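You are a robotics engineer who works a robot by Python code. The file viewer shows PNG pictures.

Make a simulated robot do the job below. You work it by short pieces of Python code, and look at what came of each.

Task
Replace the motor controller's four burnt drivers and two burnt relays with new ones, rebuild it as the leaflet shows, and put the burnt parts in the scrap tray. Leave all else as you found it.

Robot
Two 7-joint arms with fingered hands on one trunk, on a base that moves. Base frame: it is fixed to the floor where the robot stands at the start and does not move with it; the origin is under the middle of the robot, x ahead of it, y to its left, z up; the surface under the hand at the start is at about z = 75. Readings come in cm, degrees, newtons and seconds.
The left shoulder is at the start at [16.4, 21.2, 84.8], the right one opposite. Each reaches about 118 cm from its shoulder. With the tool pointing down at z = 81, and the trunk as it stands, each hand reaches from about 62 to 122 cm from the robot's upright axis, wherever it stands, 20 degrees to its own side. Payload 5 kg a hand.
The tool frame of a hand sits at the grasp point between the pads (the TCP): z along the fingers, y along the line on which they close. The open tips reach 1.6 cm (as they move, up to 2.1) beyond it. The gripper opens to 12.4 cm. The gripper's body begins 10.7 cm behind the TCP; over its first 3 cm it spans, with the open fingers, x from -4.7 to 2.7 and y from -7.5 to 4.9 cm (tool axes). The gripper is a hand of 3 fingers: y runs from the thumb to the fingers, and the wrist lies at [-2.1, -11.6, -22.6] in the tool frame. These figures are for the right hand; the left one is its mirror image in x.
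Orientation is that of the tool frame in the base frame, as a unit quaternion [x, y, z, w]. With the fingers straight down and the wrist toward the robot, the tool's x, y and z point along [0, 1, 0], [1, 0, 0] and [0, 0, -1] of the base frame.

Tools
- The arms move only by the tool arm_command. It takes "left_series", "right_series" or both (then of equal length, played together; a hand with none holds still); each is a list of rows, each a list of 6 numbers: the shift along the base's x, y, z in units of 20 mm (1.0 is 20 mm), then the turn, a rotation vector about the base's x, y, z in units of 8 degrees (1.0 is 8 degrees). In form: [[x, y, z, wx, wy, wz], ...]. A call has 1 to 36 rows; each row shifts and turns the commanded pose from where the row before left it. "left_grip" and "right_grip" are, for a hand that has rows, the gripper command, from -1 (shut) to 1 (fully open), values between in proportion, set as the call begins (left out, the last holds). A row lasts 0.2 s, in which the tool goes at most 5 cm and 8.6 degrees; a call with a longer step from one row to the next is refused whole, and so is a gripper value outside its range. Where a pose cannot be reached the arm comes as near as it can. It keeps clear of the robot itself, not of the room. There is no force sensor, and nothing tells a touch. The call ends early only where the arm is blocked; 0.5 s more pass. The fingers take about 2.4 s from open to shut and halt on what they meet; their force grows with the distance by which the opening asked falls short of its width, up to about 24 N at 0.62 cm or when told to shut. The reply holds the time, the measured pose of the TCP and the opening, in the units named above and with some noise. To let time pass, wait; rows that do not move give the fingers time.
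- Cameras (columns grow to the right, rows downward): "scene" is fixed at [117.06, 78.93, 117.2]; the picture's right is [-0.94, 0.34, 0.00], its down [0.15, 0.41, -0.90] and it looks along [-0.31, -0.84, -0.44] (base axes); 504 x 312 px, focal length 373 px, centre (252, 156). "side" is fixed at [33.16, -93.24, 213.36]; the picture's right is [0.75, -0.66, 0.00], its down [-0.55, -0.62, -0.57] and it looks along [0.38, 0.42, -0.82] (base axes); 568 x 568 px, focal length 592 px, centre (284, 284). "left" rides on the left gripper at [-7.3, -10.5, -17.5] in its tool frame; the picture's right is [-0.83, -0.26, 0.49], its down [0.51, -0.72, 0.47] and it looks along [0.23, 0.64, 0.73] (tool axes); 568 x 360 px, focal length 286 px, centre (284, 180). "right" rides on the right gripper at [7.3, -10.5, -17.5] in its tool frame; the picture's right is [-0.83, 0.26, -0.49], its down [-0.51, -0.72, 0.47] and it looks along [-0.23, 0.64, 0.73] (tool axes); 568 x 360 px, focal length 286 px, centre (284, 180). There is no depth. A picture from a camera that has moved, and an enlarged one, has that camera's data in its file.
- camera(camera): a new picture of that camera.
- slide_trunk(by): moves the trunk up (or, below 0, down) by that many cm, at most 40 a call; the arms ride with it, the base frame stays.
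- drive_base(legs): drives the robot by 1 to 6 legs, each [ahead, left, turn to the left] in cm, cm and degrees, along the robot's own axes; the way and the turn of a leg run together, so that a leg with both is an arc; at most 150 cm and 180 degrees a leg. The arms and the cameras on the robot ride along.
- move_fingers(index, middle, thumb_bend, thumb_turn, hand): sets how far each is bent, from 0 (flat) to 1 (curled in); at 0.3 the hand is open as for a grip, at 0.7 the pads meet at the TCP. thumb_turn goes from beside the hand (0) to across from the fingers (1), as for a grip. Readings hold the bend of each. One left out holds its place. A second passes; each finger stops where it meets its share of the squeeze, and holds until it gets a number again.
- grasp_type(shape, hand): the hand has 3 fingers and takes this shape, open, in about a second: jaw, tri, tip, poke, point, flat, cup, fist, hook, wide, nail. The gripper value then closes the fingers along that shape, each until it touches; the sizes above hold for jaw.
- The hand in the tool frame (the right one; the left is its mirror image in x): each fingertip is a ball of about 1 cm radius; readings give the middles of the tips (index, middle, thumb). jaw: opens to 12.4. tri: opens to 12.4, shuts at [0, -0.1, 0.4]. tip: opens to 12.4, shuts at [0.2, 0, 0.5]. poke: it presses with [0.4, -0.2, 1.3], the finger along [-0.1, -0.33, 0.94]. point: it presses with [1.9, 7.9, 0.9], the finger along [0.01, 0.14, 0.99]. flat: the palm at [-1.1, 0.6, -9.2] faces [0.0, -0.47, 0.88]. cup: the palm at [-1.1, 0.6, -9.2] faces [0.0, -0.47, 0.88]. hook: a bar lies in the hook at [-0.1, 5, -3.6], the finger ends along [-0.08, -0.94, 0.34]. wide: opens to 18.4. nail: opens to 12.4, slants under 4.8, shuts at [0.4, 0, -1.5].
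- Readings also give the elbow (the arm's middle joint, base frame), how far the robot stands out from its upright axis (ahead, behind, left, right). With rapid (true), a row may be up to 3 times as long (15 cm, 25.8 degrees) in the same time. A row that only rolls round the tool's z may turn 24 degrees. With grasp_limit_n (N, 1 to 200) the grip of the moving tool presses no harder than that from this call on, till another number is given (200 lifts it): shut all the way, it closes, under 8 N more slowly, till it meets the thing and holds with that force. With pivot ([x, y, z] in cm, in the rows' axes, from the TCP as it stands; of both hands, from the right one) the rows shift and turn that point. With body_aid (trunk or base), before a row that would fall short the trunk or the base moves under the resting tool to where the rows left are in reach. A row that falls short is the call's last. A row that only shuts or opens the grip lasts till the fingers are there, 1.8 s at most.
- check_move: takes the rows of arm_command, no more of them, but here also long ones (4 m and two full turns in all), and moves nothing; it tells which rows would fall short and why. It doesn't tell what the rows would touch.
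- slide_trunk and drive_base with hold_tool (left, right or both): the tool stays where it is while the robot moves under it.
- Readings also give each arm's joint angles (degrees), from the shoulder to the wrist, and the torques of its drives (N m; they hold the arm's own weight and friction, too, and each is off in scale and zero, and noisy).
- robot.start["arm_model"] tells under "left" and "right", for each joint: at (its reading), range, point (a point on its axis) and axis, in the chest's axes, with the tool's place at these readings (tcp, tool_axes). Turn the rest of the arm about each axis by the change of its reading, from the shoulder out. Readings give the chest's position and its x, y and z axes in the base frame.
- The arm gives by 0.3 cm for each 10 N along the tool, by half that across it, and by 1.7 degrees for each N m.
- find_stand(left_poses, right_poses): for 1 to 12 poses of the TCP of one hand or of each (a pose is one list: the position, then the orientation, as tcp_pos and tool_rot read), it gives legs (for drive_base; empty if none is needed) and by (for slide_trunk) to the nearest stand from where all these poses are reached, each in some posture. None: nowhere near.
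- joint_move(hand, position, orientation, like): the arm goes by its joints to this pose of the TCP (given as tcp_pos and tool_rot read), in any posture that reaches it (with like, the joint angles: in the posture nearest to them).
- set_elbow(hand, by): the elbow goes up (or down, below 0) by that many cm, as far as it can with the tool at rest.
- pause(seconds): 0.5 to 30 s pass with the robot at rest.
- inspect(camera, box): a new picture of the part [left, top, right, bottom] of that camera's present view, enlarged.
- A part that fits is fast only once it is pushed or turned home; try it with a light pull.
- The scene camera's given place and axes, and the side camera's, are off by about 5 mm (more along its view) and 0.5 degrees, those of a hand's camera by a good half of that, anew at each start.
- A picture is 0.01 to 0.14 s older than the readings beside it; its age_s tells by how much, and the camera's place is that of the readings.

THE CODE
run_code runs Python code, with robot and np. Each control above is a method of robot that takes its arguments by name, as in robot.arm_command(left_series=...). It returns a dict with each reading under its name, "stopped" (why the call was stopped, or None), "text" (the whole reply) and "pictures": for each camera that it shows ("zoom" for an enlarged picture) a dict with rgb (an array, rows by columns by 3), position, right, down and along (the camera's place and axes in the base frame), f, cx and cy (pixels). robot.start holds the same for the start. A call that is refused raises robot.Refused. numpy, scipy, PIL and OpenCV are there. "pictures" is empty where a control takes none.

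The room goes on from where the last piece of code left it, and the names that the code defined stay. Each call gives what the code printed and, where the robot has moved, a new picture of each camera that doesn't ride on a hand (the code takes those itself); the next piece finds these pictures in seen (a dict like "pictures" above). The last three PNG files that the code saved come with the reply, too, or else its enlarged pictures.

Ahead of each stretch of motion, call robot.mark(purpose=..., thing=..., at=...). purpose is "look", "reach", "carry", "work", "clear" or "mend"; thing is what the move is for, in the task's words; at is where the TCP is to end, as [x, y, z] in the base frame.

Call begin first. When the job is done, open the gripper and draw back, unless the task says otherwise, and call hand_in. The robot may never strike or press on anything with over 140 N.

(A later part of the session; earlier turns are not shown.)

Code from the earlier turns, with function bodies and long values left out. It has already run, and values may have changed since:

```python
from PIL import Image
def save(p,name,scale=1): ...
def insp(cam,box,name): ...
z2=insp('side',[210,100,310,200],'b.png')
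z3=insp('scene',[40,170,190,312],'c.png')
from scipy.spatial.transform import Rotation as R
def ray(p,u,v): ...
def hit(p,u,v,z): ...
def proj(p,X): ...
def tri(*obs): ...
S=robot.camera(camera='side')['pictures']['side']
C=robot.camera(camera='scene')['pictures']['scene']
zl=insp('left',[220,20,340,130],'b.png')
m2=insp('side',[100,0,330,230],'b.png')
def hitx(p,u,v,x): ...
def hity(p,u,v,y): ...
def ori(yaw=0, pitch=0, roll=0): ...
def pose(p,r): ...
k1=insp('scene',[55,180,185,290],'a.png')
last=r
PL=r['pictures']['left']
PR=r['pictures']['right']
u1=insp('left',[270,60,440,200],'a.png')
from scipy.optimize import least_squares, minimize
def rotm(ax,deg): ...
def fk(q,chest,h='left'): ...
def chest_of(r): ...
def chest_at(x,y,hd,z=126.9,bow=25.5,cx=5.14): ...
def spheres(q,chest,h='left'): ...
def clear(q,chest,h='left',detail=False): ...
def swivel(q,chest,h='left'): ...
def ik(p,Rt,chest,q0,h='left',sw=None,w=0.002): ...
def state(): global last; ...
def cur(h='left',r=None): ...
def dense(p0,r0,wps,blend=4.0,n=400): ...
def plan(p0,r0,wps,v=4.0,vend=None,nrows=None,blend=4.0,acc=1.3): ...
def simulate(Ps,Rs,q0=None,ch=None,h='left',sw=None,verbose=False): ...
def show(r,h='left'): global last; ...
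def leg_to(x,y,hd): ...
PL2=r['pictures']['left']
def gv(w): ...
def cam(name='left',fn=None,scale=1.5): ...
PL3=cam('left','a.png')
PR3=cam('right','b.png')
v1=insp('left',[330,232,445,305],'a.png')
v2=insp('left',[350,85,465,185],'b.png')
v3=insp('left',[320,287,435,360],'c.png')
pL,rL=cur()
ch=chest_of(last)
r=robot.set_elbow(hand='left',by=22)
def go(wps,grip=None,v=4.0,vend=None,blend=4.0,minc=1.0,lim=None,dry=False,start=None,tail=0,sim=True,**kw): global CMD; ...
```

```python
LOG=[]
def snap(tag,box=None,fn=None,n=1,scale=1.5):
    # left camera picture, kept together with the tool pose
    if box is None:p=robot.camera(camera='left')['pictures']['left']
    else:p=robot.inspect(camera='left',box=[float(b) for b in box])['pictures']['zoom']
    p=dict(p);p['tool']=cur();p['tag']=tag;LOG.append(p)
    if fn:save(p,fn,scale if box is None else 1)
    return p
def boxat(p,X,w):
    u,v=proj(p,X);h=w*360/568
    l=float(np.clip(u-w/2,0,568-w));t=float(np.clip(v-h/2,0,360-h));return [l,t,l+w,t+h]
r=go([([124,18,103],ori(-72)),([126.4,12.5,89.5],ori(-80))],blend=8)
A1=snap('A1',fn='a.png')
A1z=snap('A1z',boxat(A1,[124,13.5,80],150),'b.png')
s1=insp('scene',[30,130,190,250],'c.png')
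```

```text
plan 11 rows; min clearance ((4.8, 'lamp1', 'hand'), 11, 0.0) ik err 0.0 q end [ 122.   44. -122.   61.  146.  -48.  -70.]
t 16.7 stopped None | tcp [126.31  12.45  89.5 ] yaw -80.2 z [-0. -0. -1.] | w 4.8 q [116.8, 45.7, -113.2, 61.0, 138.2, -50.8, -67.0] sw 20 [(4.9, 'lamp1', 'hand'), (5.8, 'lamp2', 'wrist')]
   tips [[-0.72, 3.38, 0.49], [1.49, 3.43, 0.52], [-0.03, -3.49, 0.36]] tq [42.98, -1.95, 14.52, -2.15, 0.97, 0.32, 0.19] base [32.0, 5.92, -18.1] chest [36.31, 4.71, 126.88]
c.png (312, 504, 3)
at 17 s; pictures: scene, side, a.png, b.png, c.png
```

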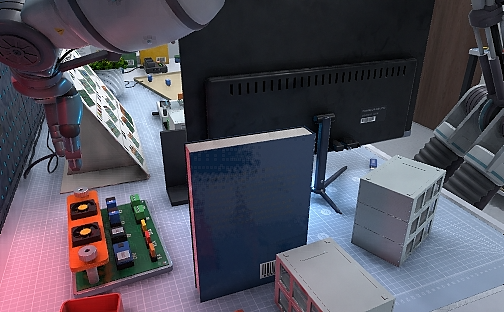

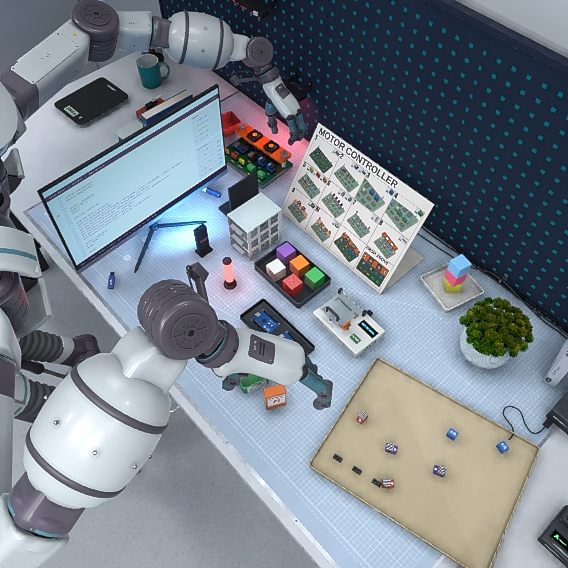

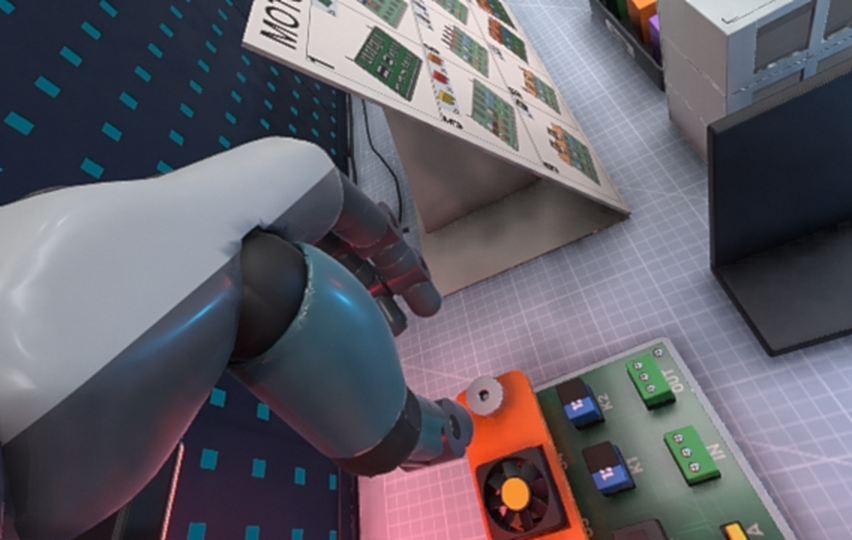

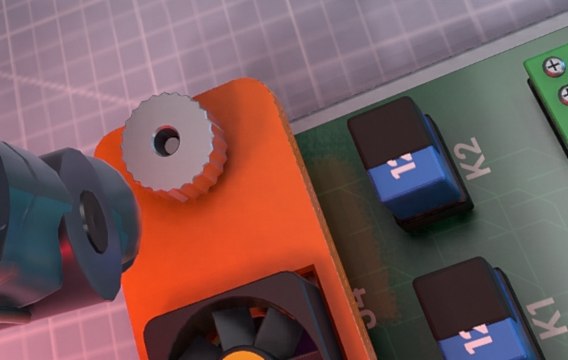

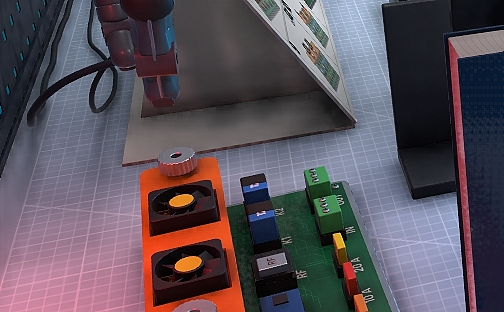

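```python
from PIL import ImageDraw
def tips_w(r=None):
    r=r or last;p,Rt=cur('left',r);return p+Rt.apply(np.array(r['left_fingertips']))
def overlay(p,fn,circles=(),polys=(),pts=(),scale=1.5):
    im=Image.fromarray(np.asarray(p['rgb']).astype(np.uint8));im=im.resize((int(im.width*scale),int(im.height*scale)),Image.LANCZOS);d=ImageDraw.Draw(im)
    for X,rad in circles:
        u,v=proj(p,X)*scale;rr=rad*p['f']/((X-np.array(p['position']))@np.array(p['along']))*scale;d.ellipse([u-rr,v-rr,u+rr,v+rr],outline=(0,255,0));d.point([u,v],fill=(0,255,0))
    for P_ in polys:
        d.line([tuple(proj(p,X)*scale) for X in list(P_)+[P_[0]]],fill=(255,255,0))
    for X in pts:
        u,v=proj(p,X)*scale;d.line([u-4,v,u+4,v],fill=(0,255,255));d.line([u,v-4,u,v+4],fill=(0,255,255))
    im.save(fn)
print(tri((v1,120,72),(A1z,167,141)),tri((A1z,167,141),(z3,177,44),(z2,419,300)),tri((A1z,167,141),(s1,177,155)))
T=tips_w()
B=snap('tips',[200,170,400,330]);overlay(B,'a.png',circles=[(t,1.0) for t in T])
sz=insp('side',[265,95,325,155],'b.png');overlay(sz,'b.png',circles=[(t,1.0) for t in T],scale=1)
cz=insp('scene',[30,125,114,177],'c.png');overlay(cz,'c.png',circles=[(t,1.0) for t in T])
```

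```text
(array([125.91,  12.63,  82.53]), [0.01, 0.01]) (array([126.46,  12.39,  81.48]), [0.23, 0.19, 0.26]) (array([126.42,  12.13,  81.19]), [0.02, 0.02])
b.png (568, 568, 3)
c.png (312, 504, 3)
at 17 s; pictures: a.png, b.png, c.png
```

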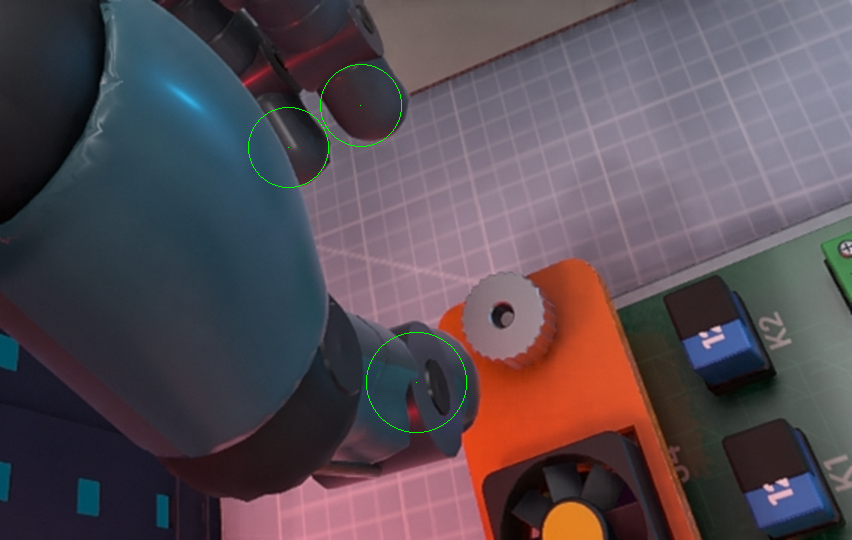

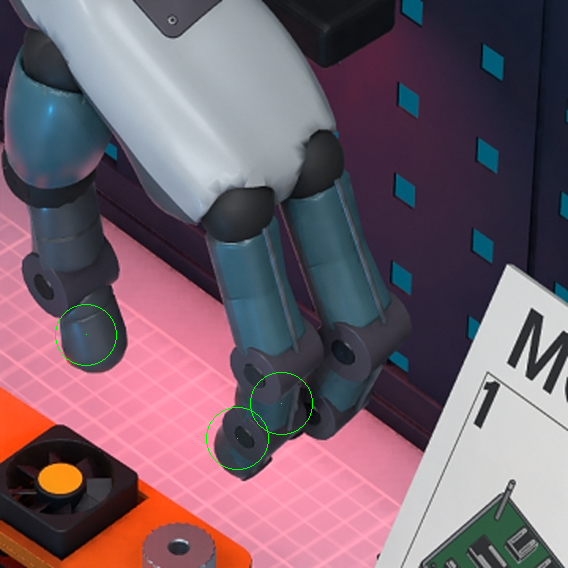

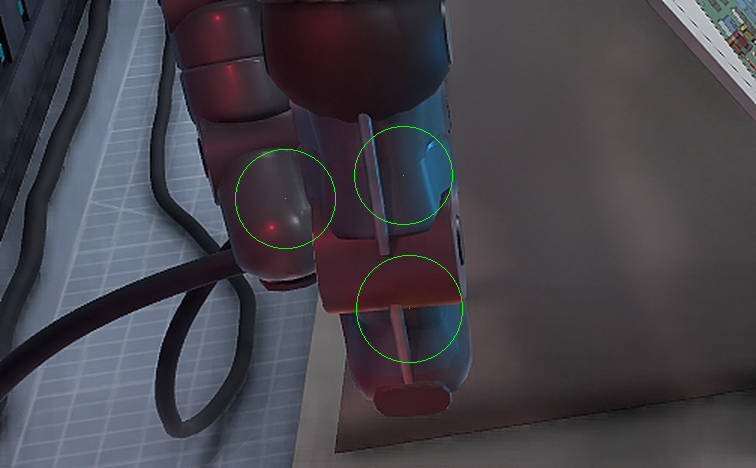

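```python
ps=[robot.inspect(camera='left',box=[300,220,400,283])['pictures']['zoom'] for i in range(6)]
for p in ps: print(np.array(p['position']).tolist(),np.array(p['along']).tolist(),np.array(p['right']).tolist(),p['f'],p['cx'],p['cy'])
import cv2
g=[cv2.cvtColor(np.asarray(p['rgb']),cv2.COLOR_RGB2GRAY).astype(np.float32) for p in ps]
print([np.round(cv2.phaseCorrelate(g[0],x)[0],2) for x in g[1:]])
print(last['left_tcp_pos'],last['left_tool_rot'])
```

```text
[117.3, 21.73, 107.04] [0.3363, -0.5949, -0.7301] [-0.8632, 0.1154, -0.4916] 1623.1 -90.9 -226.1
[117.3, 21.73, 107.04] [0.3363, -0.5949, -0.7301] [-0.8632, 0.1154, -0.4916] 1623.1 -90.9 -226.1
[117.3, 21.73, 107.04] [0.3363, -0.5949, -0.7301] [-0.8632, 0.1154, -0.4916] 1623.1 -90.9 -226.1
[117.3, 21.73, 107.04] [0.3363, -0.5949, -0.7301] [-0.8632, 0.1154, -0.4916] 1623.1 -90.9 -226.1
[117.3, 21.73, 107.04] [0.3363, -0.5949, -0.7301] [-0.8632, 0.1154, -0.4916] 1623.1 -90.9 -226.1
[117.3, 21.73, 107.04] [0.3363, -0.5949, -0.7301] [-0.8632, 0.1154, -0.4916] 1623.1 -90.9 -226.1
[array([0.01, 0.  ]), array([-0., -0.]), array([ 0.  , -0.01]), array([-0.,  0.]), array([ 0.01, -0.  ])]
[126.31, 12.45, 89.5] [0.996, 0.085, -0.001, 0.002]
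at 17 s; pictures: 078_zoom.png, 079_zoom.png, 080_zoom.png
```

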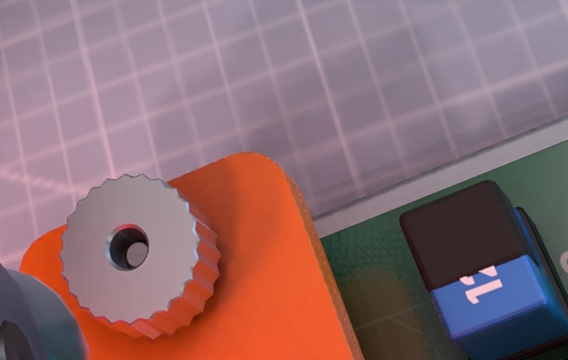

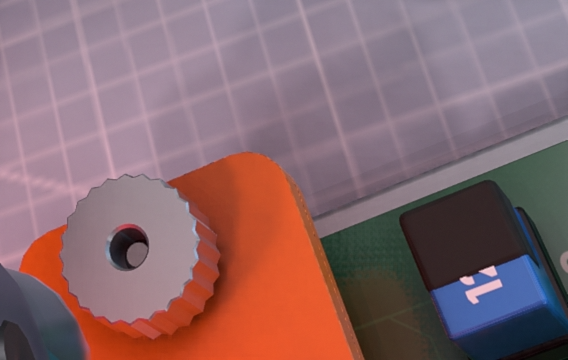

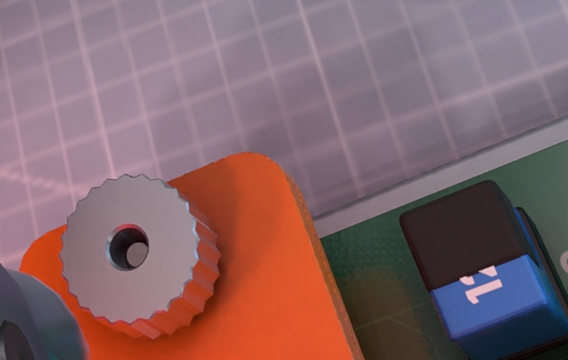

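```python
CAL={'left':np.zeros(6),'side':np.zeros(6),'scene':np.zeros(6),'right':np.zeros(6)}
def camname(p):
    if 'cam' in p:return p['cam']
    pos=np.array(p['position'])
    if np.allclose(pos,[33.16,-93.24,213.36],atol=.1):return 'side'
    if np.allclose(pos,[117.06,78.93,117.2],atol=.1):return 'scene'
    return 'left'
def fix(p,d=None,extra=None):
    d=CAL[camname(p)] if d is None else d
    if extra is not None:d=d+extra
    M=np.array([p['right'],p['down'],p['along']],float).T
    U,_,Vt=np.linalg.svd(M);M=U@Vt
    M2=M@R.from_rotvec(np.radians(d[3:])).as_matrix()
    q=dict(p);q['cam']=camname(p);q.update(position=np.array(p['position'])+M@d[:3],right=M2[:,0],down=M2[:,1],along=M2[:,2]);return q
for p in (PR,PR3):p['cam']='right'
k=1/1.5
OBS={
'nutR':[(v1,120,72),(A1z,167,141),(k1,142,29),(z2,419,300),(s1,177,155),(sz,178,547)],
'nutL':[(k1,160,201),(z2,186,146),(zl,212,174),(u1,188,243)],
'fanR':[(v1,125,227),(k1,146,77),(z2,348,260),(sz,60,477),(B,573*k,531*k),(u1,267,188)],
'fanL':[(v3,174,188),(k1,154,146),(z2,255,196),(zl,268,133),(u1,221,221)],
'screwR':[(v1,441,92),(A1,658*k,353*k),(z2,298,474),(k1,314,61)],
'screwL':[(k1,380,234),(zl,283,288)],
'leafTL':[(sz,508,264),(PL,568*k,82*k),(PL2,532*k,268*k),(PL3,467*k,197*k),(A1,243*k,44*k),(C,67.5,40)],
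'leafBL':[(PL2,630*k,377*k),(PL3,650*k,291*k),(A1,630*k,214*k),(v2,378,359),(s1,355,124),(u1,449,196)][:3]+[(s1,355,124),(u1,449,196)],
'standT':[(u1,390,178),(m2,387,423),(PL2,604*k,398*k),(PL3,671*k,292*k),(A1,708*k,125*k),(s1,382,5)],
'term':[(v1,390,146),(A1z,566,94)][:1]+[(A1,650*k,386*k)],
}
FIXED=[(T[0],B,364*k,99*k,3),(T[1],B,289*k,144*k,3),(T[2],sz,93,341,3),(T[0],sz,245,447,4),(T[2],cz,406*k,340*k,5),(T[1],cz,275*k,226*k,6)]
def bundle(verbose=True):
    names=list(OBS);cams=['left','side','scene'];X0=[tri(*[(fix(p),u,v) for p,u,v in OBS[n]])[0] for n in names]
    poses={}
    for n in names:
        for p,u,v in OBS[n]:
            if camname(p)=='left':poses.setdefault(tuple(np.array(p['position']).round(2)),len(poses))
    def res(x):
        D={c:x[6*i:6*i+6] for i,c in enumerate(cams)};E=x[18:18+6*len(poses)].reshape(-1,6);X=x[18+6*len(poses):].reshape(-1,3);e=[];cache={}
        def F(p):
            if id(p) not in cache:
                key=tuple(np.array(p['position']).round(2));cache[id(p)]=fix(p,D[camname(p)],E[poses[key]] if key in poses else None)
            return cache[id(p)]
        for i,n in enumerate(names):
            for p,u,v in OBS[n]:e+=list((proj(F(p),X[i])-[u,v])/1.0)
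        for Xf,p,u,v,s in FIXED:e+=list((proj(fix(p,D[camname(p)]),Xf)-[u,v])/s)
        e+=list(D['left']/[.25,.25,.25,.25,.25,.25])+list(D['side']/[.4,.4,.8,.4,.4,.4])+list(D['scene']/[.4,.4,.8,.4,.4,.4])+list((E/[.04,.04,.04,.08,.08,.08]).ravel())
        return np.array(e)
    x0=np.concatenate([CAL[c] for c in cams]+[np.zeros(6*len(poses))]+X0)
    s=least_squares(res,x0,loss='soft_l1',f_scale=1.5)
    cov=np.linalg.pinv(s.jac.T@s.jac);sd=np.sqrt(np.diag(cov))
    for i,c in enumerate(cams):CAL[c]=s.x[6*i:6*i+6];print(c,CAL[c],sd[6*i:6*i+6])
    X=s.x[18+6*len(poses):].reshape(-1,3);j=0;out={}
    for i,n in enumerate(names):
        m=len(OBS[n]);out[n]=X[i]
        if verbose:print(n,X[i],sd[18+6*len(poses)+3*i:][:3],np.linalg.norm(s.fun[j:j+2*m].reshape(-1,2),axis=1).round(1))
        j+=2*m
    print('fixed',s.fun[j:j+2*len(FIXED)])
    return out
PT=bundle()
```

```text
left [-0.    0.22 -0.06  0.32 -0.12  0.17] [0.08 0.1  0.13 0.11 0.1  0.13]
side [ 0.16 -0.07 -0.81 -0.04 -0.14 -0.02] [0.38 0.36 0.68 0.12 0.13 0.2 ]
scene [ 0.13 -0.05 -0.58  0.61  0.1  -0.23] [0.26 0.3  0.32 0.23 0.18 0.27]
nutR [126.23  12.48  82.02] [0.07 0.08 0.1 ] [0.9 0.5 1.1 0.1 0.9 0.3]
nutL [124.59  31.2   81.93] [0.1  0.1  0.11] [0.1 0.3 0.4 0.7]
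fanR [125.75  18.03  81.58] [0.08 0.08 0.1 ] [0.7 1.2 1.5 1.3 1.  0.8]
fanL [125.14  25.62  81.56] [0.09 0.09 0.11] [0.3 0.5 0.5 0.1 0.7]
screwR [115.83  11.05  76.39] [0.08 0.09 0.12] [0.1 1.1 0.7 0.3]
screwL [113.99  30.81  76.31] [0.12 0.12 0.14] [0.1 0.1]
leafTL [127.95  -0.6  101.46] [0.09 0.1  0.1 ] [ 0.1  1.6  0.1  0.9  0.8 33.3]
leafBL [113.14  -0.8   75.4 ] [0.1  0.14 0.18] [1.8 0.6 0.8 0.7 0.8]
standT [110.18   6.15  89.1 ] [0.09 0.1  0.11] [1.9 0.9 1.  1.  0.9 1.3]
term [117.12  13.94  79.38] [0.11 0.16 0.55] [0.2 0.4]
fixed [-0.17  0.64  0.44  0.05  1.18 -0.65  0.53 -1.07  0.47  0.11  1.3   0.53]
at 17 s; pictures: none, as the robot has not moved
```

```python
OBS['leafTL']=OBS['leafTL'][:-1];PT=bundle(False)
BC=(PT['nutR']+PT['nutL'])/2;BY=np.degrees(np.arctan2(*(PT['nutR']-PT['nutL'])[[0,1]]*[1,-1]));print(BC,BY)
RB=rotm([0,0,1],BY)
def bw(a,b,z): return np.array([BC[0],BC[1],0])+RB@np.array([a,b,0])+[0,0,z]
def circ(c,rad,n=24): return [np.array(c)+[rad*np.cos(a),rad*np.sin(a),0] for a in np.linspace(0,2*np.pi,n,endpoint=False)]
def rect(a,b,ha,hb,z): return [bw(a+i*ha,b+j*hb,z) for i,j in((1,1),(1,-1),(-1,-1),(-1,1))]
zb=80.75
pl=[circ(PT[n],1.15) for n in('nutR','nutL')]+[circ([*PT[n][:2],zb],1.15) for n in('nutR','nutL')]+[rect(0,0,2.2,11,zb),rect(0,0,2.2,11,zb-0.7)]
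cz=robot.inspect(camera='scene',box=[45,228,129,280])['pictures']['zoom'];overlay(fix(cz),'a.png',polys=pl)
sz2=robot.inspect(camera='side',box=[250,135,305,190])['pictures']['zoom'];overlay(fix(sz2),'b.png',polys=pl,scale=1.3)
overlay(fix(B),'c.png',polys=pl)
```

```text
left [-0.02  0.25 -0.01  0.36 -0.1   0.16] [0.08 0.1  0.12 0.11 0.1  0.13]
side [ 0.21 -0.04 -0.79 -0.03 -0.16  0.  ] [0.39 0.36 0.67 0.12 0.13 0.2 ]
scene [ 0.21  0.02 -0.56  0.58  0.06  0.03] [0.26 0.3  0.31 0.23 0.18 0.25]
fixed [-0.11  0.49  0.46 -0.08  1.01 -0.63  0.42 -1.08  0.3   0.28  1.14  0.77]
[125.42  21.84  81.98] 4.9876586056985985
at 17 s; pictures: a.png, b.png, c.png
```

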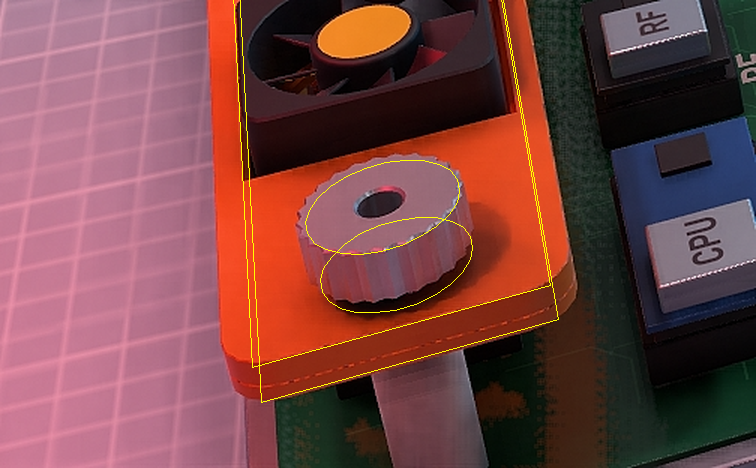

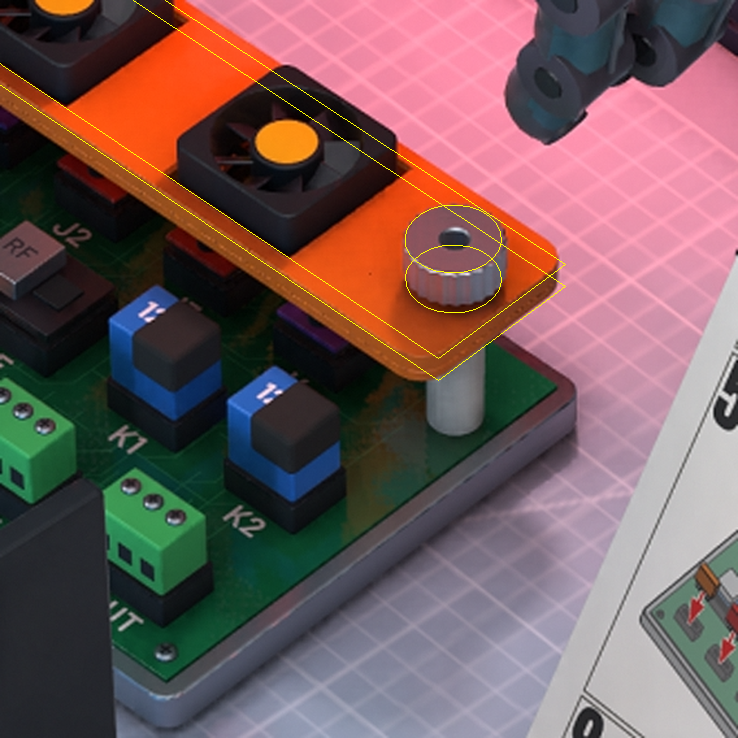

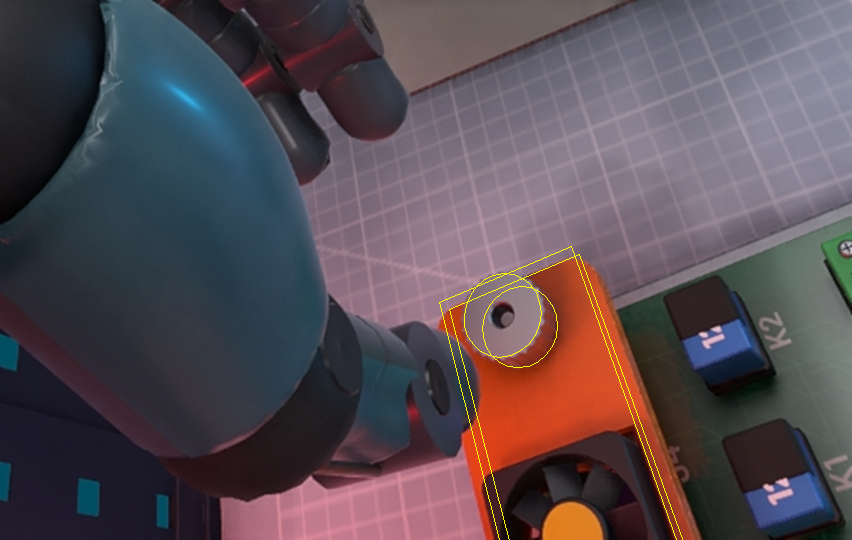

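```python
def TR_(*o): return tri(*[(fix(p),u,v) for p,u,v in o])
print(TR_((cz,517*k,113*k),(v3,248,270)),TR_((cz,243*k,181*k),(v3,122,259)))
print(TR_((B,633*k,428*k),(v1,188,171)))
print('bridge edge at z',[(z,(RB.T@(hit(fix(B),612*k,300*k,z)-[BC[0],BC[1],0]))[:2],(RB.T@(hit(fix(sz2),200/1.3,228/1.3,z)-[BC[0],BC[1],0]))[:2],(RB.T@(hit(fix(cz),552*k,200*k,z)-[BC[0],BC[1],0]))[:2],(RB.T@(hit(fix(cz),214*k,200*k,z)-[BC[0],BC[1],0]))[:2]) for z in (80.6,80.8,81.0)])
def tcp_for(X,Rt,loc): return np.array(X,float)-Rt.apply(loc)
for yw in (-60,-48,-35,-20):
    Rt=ori(yw);p=tcp_for([126.23,12.48,82.4],Rt,[0.4,0.2,0]);print(yw,p);
    q,e=ik(p,Rt,chest_of(last),last['left_joint angles'],sw=20);print(q.round(0),clear(q,chest_of(last),detail=True))
cz2=robot.inspect(camera='scene',box=[62,238,112,269])['pictures']['zoom'];save(cz2,'a.png',1.5)
```

```text
(array([122.8 ,  27.57,  80.62]), [0.02, 0.02]) (array([127.07,  28.05,  80.71]), [0.02, 0.02])
(array([123.9 ,  15.69,  80.45]), [0.1, 0.1])
bridge edge at z [(80.6, array([-2.75, -9.16]), array([-2.81, -3.66]), array([-2.43,  8.59]), array([2.67, 6.2 ])), (80.8, array([-2.79, -9.09]), array([-2.96, -3.81]), array([-2.44,  8.86]), array([2.64, 6.48])), (81.0, array([-2.83, -9.01]), array([-3.11, -3.97]), array([-2.44,  9.13]), array([2.61, 6.76]))]
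-60 [125.78  12.45  82.4 ]
[ 112.   48. -112.   69.  122.  -34.  -39.] [(4.3, 'monitor', 'cam'), (5.3, 'lamp1', 'hand'), (6.5, 'book', 'fore15')]
-48 [125.8   12.36  82.4 ]
[ 113.   50. -113.   74.  104.  -29.  -12.] [(3.4, 'monitor', 'cam'), (5.4, 'lamp1', 'hand'), (6.8, 'book', 'fore15')]
-35 [125.84  12.27  82.4 ]
[ 113.   50. -114.   78.   81.  -29.   20.] [(4.2, 'monitor', 'cam'), (5.4, 'lamp1', 'hand'), (7.3, 'book', 'fore15')]
-20 [125.91  12.17  82.4 ]
[ 114.   50. -115.   82.   62.  -35.   51.] [(2.3, 'monitor', 'fore5'), (4.8, 'lamp1', 'hand'), (6.6, 'bulge', 'fore9')]
at 17 s; pictures: a.png
```

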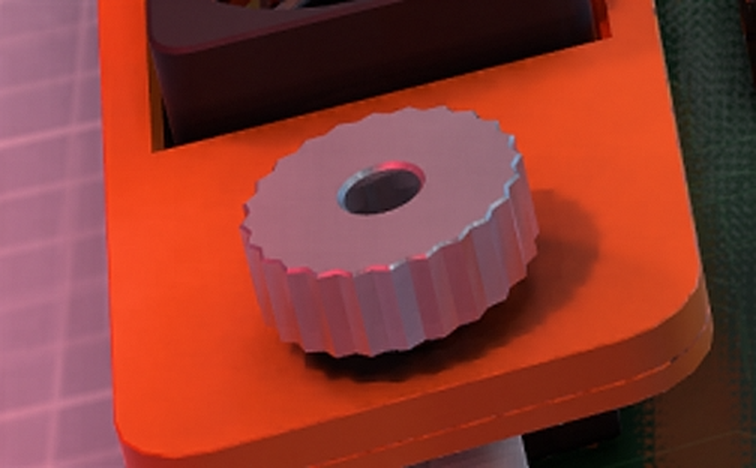

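```python
RtN=ori(-45);pN=tcp_for([126.23,12.48,82.27],RtN,[0.4,0.2,0])
r=go([(pN+[0,0,2.5],RtN),(pN,RtN)],grip=gv(3.7),v=2.4,vend=0.3,blend=1.5)
A2=snap('A2');A2z=snap('A2z',boxat(A2,pN,150),'a.png')
def zside(X,w=50,fn=None):
    u,v=proj(fix(S),X);p=robot.inspect(camera='side',box=[float(u-w/2),float(v-w/2),float(u+w/2),float(v+w/2)])['pictures']['zoom']
    if fn:save(p,fn)
    return p
def zscene(X,w=84,fn=None):
    u,v=proj(fix(C),X);h=w*312/504;l=float(np.clip(u-w/2,0,504-w));t=float(np.clip(v-h/2,0,312-h));p=robot.inspect(camera='scene',box=[l,t,l+w,t+h])['pictures']['zoom']
    if fn:save(p,fn,1.3)
    return p
b0=zside([126.23,12.48,81],60,'b.png');c0=zscene([126.23,12.48,81],84,'c.png')
```

```text
plan 10 rows; min clearance ((3.4, 'monitor', 'cam'), 8, 0.0) ik err 0.0 q end [ 127.   43. -140.   75.  127.  -16.  -18.]
t 19.2 stopped None | tcp [125.71  12.37  82.3 ] yaw -44.9 z [-0.  0. -1.] | w 3.8 q [118.8, 48.2, -123.1, 75.3, 105.1, -24.3, -6.1] sw 27 [(3.3, 'monitor', 'cam'), (5.5, 'lamp1', 'hand')]
   tips [[-0.9, 2.89, 0.44], [1.45, 2.75, 0.43], [0.04, -2.9, 0.24]] tq [39.31, -2.66, 15.42, -1.5, 0.3, 0.96, 0.13] base [31.99, 5.92, -18.1] chest [36.25, 4.69, 126.68]
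at 19 s; pictures: scene, side, a.png, b.png, c.png
```

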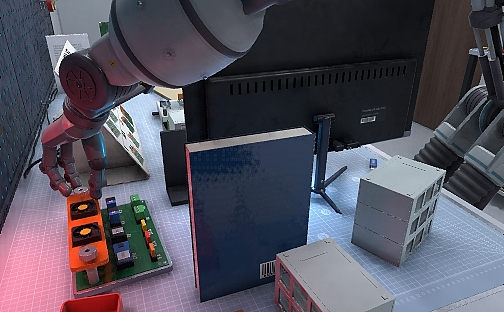

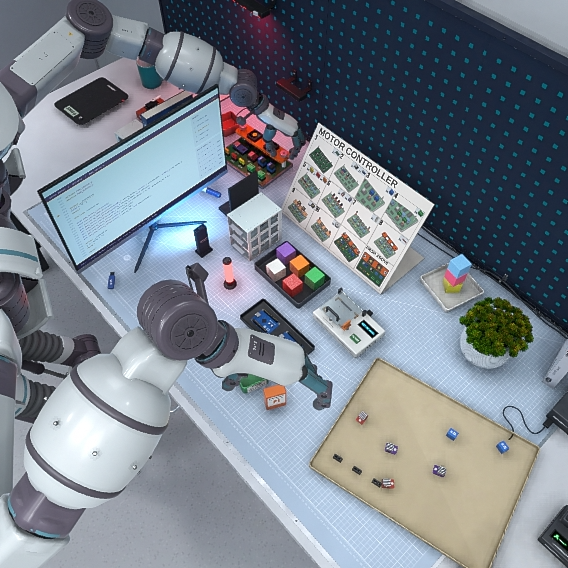

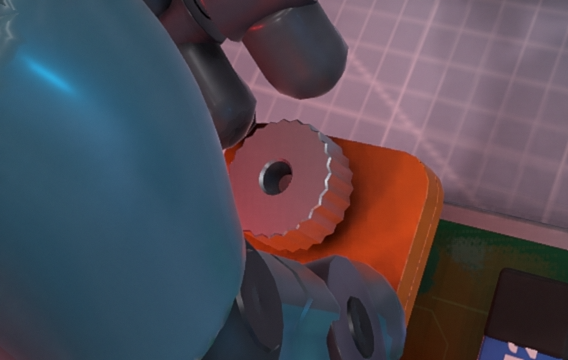

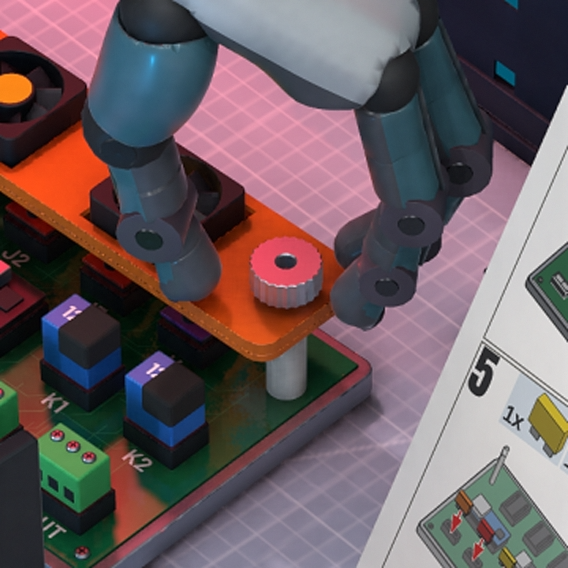

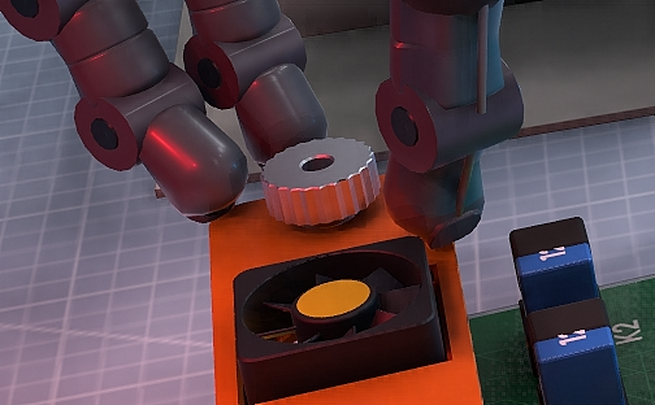

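```python
def grip(g,lim=None,n=1):
    a=dict(left_series=[[0.]*6]*n,left_grip=g)
    if lim is not None:a['grasp_limit_n']=lim
    r=robot.arm_command(**a);show(r);return r
def rel(rows_cm,**kw):
    rows=[[float(x) for x in (np.array(list(w)+[0]*(6-len(w)),float)/[2,2,2,8,8,8])] for w in rows_cm]
    r=robot.arm_command(left_series=rows,**kw);show(r);return r
robot.mark(purpose='work',thing="motor controller's right nut",at=[125.7,12.4,82.7])
r=grip(-1,lim=12)
A3z=snap('A3z',boxat(A2,pN,150));c1=zscene([126.23,12.48,81],84,'a.png')
r=rel([[0,0,0.2],[0,0,0.2]])
A4z=snap('A4z',boxat(A2,pN,150),'b.png');c2=zscene([126.23,12.48,81],84,'c.png')
```

```text
t 19.9 stopped None | tcp [125.73  12.35  82.34] yaw -44.9 z [-0.  0. -1.] | w 2.68 q [118.9, 48.2, -123.1, 75.3, 105.1, -24.4, -6.2] sw 27 [(3.4, 'monitor', 'cam'), (5.5, 'lamp1', 'hand')]
   tips [[-0.82, 2.02, 0.58], [1.47, 2.23, 0.5], [0.05, -2.38, 0.27]] tq [39.59, -3.22, 14.94, -2.07, 0.45, 1.06, 0.07] base [32.0, 5.92, -18.1] chest [36.27, 4.69, 126.68]
t 21.3 stopped None | tcp [125.67  12.27  82.55] yaw -44.8 z [-0.  0. -1.] | w 0.88 q [119.1, 48.4, -123.1, 75.5, 104.9, -24.5, -6.0] sw 27 [(3.5, 'monitor', 'cam'), (5.3, 'lamp1', 'hand')]
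   tips [[-0.96, 1.32, 0.55], [1.57, 1.51, 0.52], [-0.09, -1.37, 0.42]] tq [42.25, -2.32, 17.48, -4.16, 0.28, 1.53, 0.15] base [32.0, 5.92, -18.1] chest [36.45, 4.66, 126.54]
at 21 s; pictures: scene, side, a.png, b.png, c.png
```

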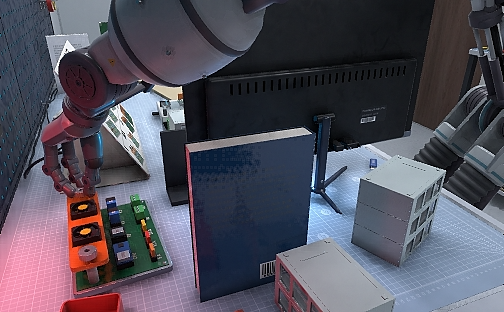

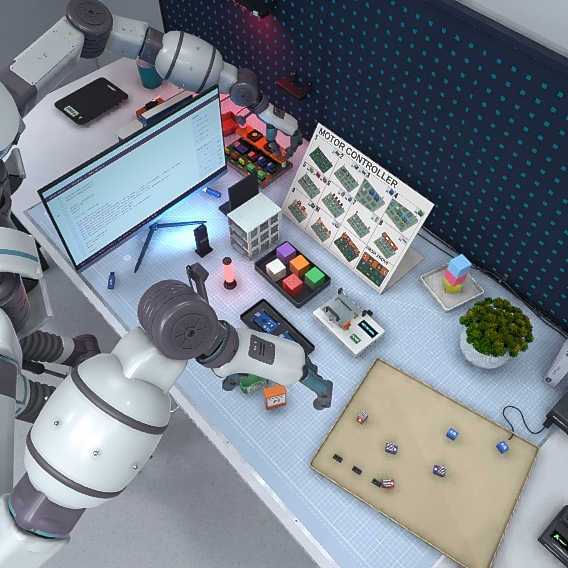

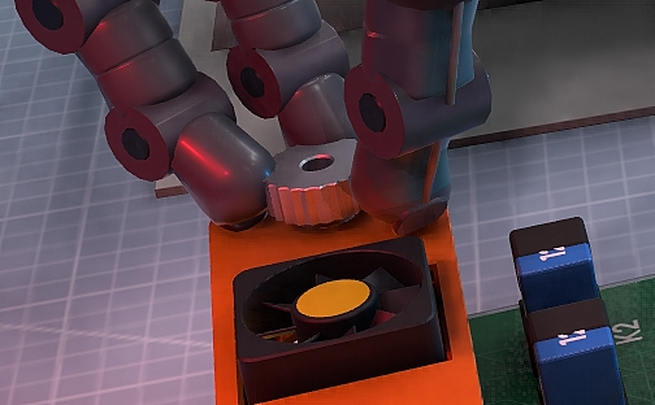

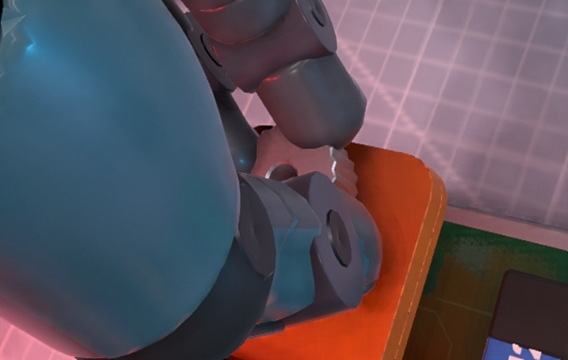

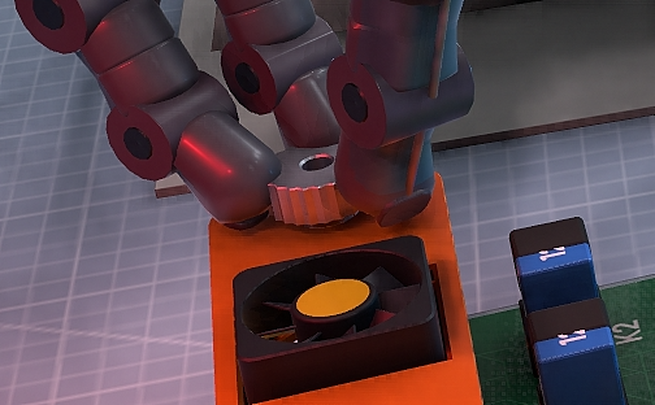

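```python
T=tips_w();print(T,last['left_bend'])
pl=[circ(PT['nutR'],1.22),circ(PT['nutR']-[0,0,1],1.22)]
overlay(fix(zscene([126.23,12.48,82],60)),'a.png',circles=[(t,1.0) for t in T],polys=pl)
overlay(fix(zside([126.23,12.48,82],40)),'b.png',circles=[(t,1.0) for t in T],polys=pl,scale=1.2)
overlay(fix(A4z),'c.png',circles=[(t,1.0) for t in T],polys=pl)
```

```text
[[125.93  10.66  82.  ]
 [127.85  12.32  82.02]
 [124.63  13.17  82.13]] [0.68, 0.67, 0.68, 1.0]
at 21 s; pictures: a.png, b.png, c.png
```

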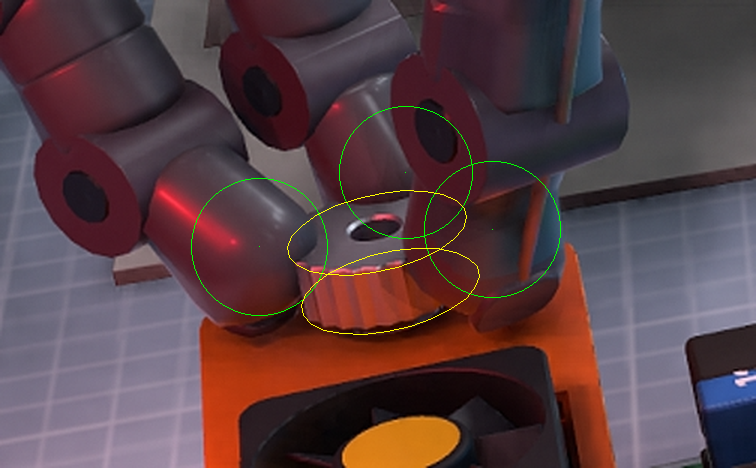

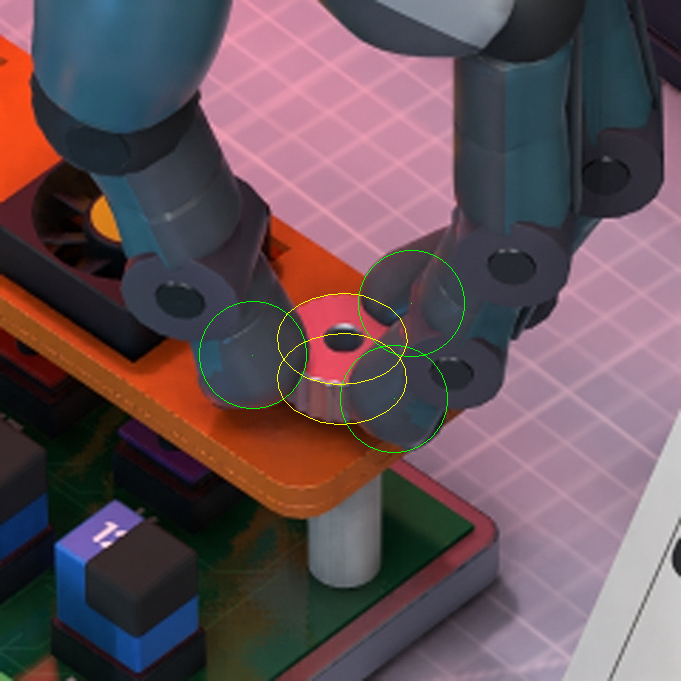

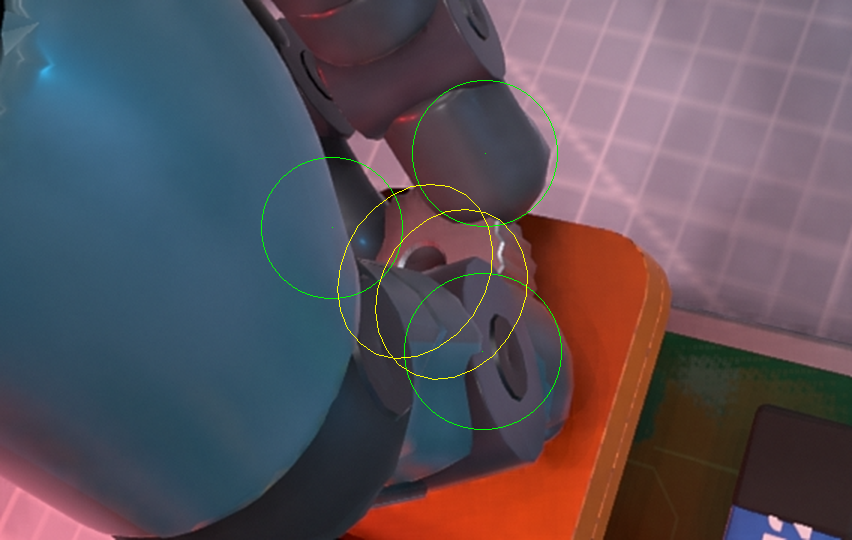

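```python
def force(r,r0,h='left'):
    q=np.array(r[h+'_joint angles']);pts,axs,tp,TRm=fk(q,chest_of(r),h)
    J=np.array([np.cross(axs[i],(tp-pts[i])/100) for i in range(7)]);dt=np.array(r[h+'_joint torques'])-np.array(r0[h+'_joint torques'])
    w=np.array([1,1,1.3,1.5,6,6,8.]);return np.linalg.lstsq(J*w[:,None],dt*w,rcond=None)[0]
r_a=last
ref=zscene([125,20,79],130)
r=rel([[0,0,0.2],[0,0,0.2]]);print('force change',force(r,r_a))
A5z=snap('A5z',boxat(A2,pN,150),'b.png');c3=zscene([126.23,12.48,81],84,'c.png');b3=zside([126.23,12.48,81],60,'a.png')
def shift(a,b,box):
    l,t,r_,bt=box;f=lambda p:cv2.cvtColor(np.asarray(p['rgb']),cv2.COLOR_RGB2GRAY).astype(np.float32)[t:bt,l:r_]
    return np.round(cv2.phaseCorrelate(f(a),f(b),cv2.createHanningWindow((r_-l,bt-t),cv2.CV_32F))[0],2)
print('fan',shift(c0,c3,(170,200,360,310)),'relay',shift(c0,c3,(380,160,490,310)))
```

```text
t 22.2 stopped None | tcp [125.89  12.26  83.23] yaw -44.7 z [-0.01  0.   -1.  ] | w 0.66 q [119.4, 48.4, -122.7, 75.6, 105.1, -25.2, -6.0] sw 26 [(3.6, 'monitor', 'cam'), (5.2, 'lamp1', 'hand')]
   tips [[-0.79, 1.14, 0.39], [1.6, 1.55, 0.63], [-0.06, -0.97, 0.15]] tq [39.25, -0.77, 14.68, -3.73, 0.12, 1.14, 0.04] base [32.0, 5.92, -18.1] chest [36.44, 4.67, 126.56]
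force change [ 0.32  0.68 -4.02]
fan [-0.15 -0.42] relay [ 0.01 -0.02]
at 22 s; pictures: scene, side, b.png, c.png, a.png
```

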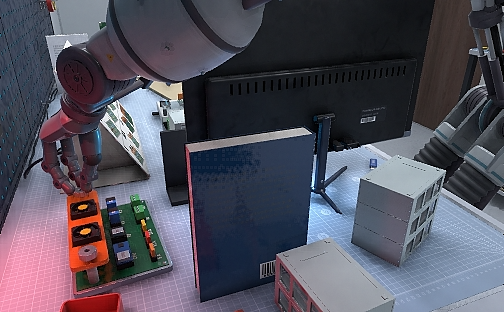

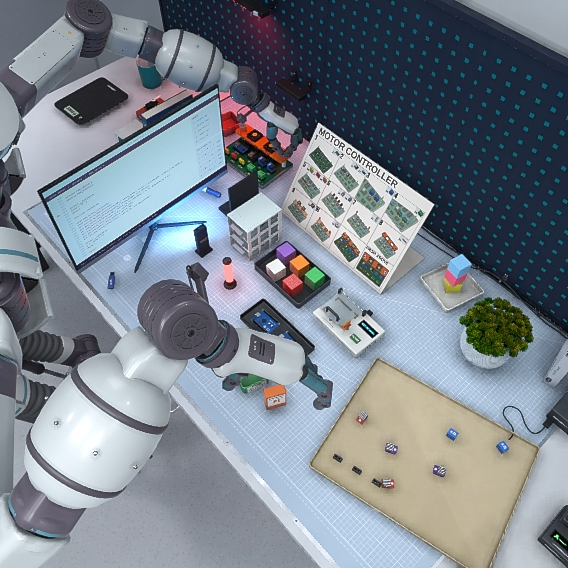

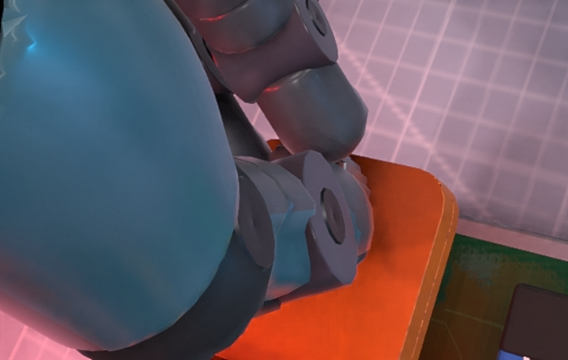

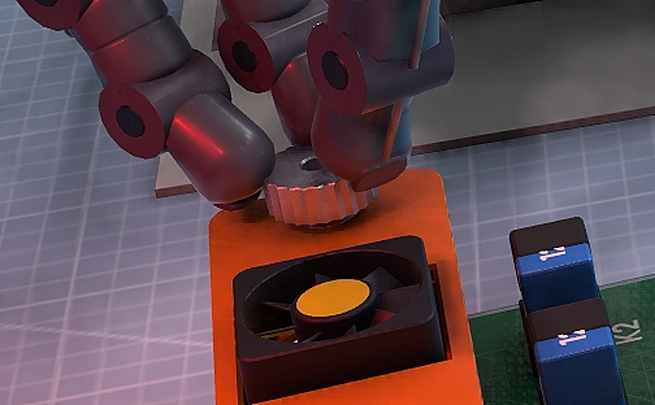

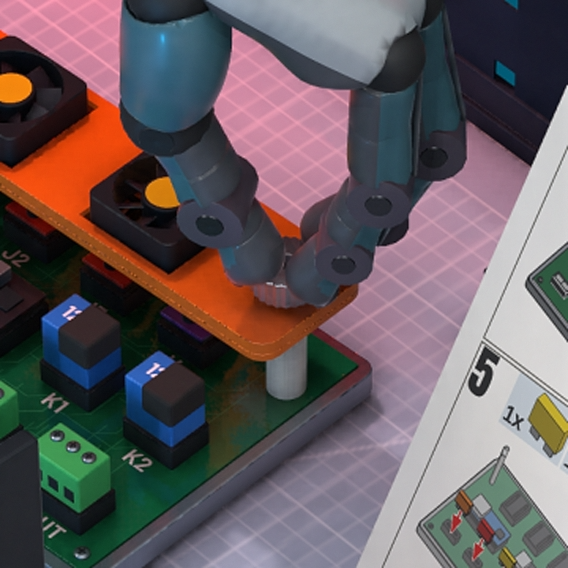

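```python
lf=insp('side',[305,212,345,252],'a.png')
robot.mark(purpose='mend',thing="motor controller's right nut",at=[125.8,12.3,82.0])
RtN=ori(-45,2);pN=tcp_for([126.23,12.48,82.0],RtN,[0.35,0.2,0])
r=grip(gv(3.6))
r=go([(pN,RtN)],v=0.6,vend=0.3,start=(CMD[0]+[0,0,0.8],CMD[1]))
c3=zscene([126.23,12.48,81],70,'c.png');overlay(fix(c3),'c.png',circles=[(t,1.0) for t in tips_w()],polys=pl)
b3=zside([126.23,12.48,81],45,'b.png')
```

```text
a.png (568, 568, 3)
t 23.3 stopped None | tcp [125.86  12.37  83.01] yaw -44.8 z [-0.  0. -1.] | w 3.51 q [119.4, 48.5, -122.9, 75.7, 104.8, -25.0, -5.9] sw 26 [(3.5, 'monitor', 'cam'), (5.3, 'lamp1', 'hand')]
   tips [[-0.73, 2.68, 0.52], [1.5, 2.62, 0.49], [0.04, -2.87, 0.33]] tq [39.88, -1.85, 14.68, -1.65, 0.28, 1.05, 0.17] base [32.0, 5.92, -18.1] chest [36.42, 4.67, 126.55]
plan 2 rows; min clearance ((3.0, 'monitor', 'cam'), 2, 0.0) ik err 0.0 q end [ 118.   49. -122.   76.  105.  -22.   -7.]
t 24.1 stopped None | tcp [125.74  12.44  82.33] yaw -44.7 z [ 0.02 -0.02 -1.  ] | w 3.61 q [118.3, 49.1, -122.4, 76.1, 104.1, -22.5, -5.9] sw 26 [(3.0, 'monitor', 'cam'), (5.5, 'lamp1', 'hand')]
   tips [[-0.73, 2.68, 0.52], [1.5, 2.62, 0.49], [0.04, -2.87, 0.33]] tq [34.86, -2.02, 12.81, -1.39, 0.07, 0.73, 0.04] base [31.99, 5.92, -18.1] chest [36.34, 4.72, 126.64]
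at 26 s; pictures: scene, side, a.png, c.png, b.png
```

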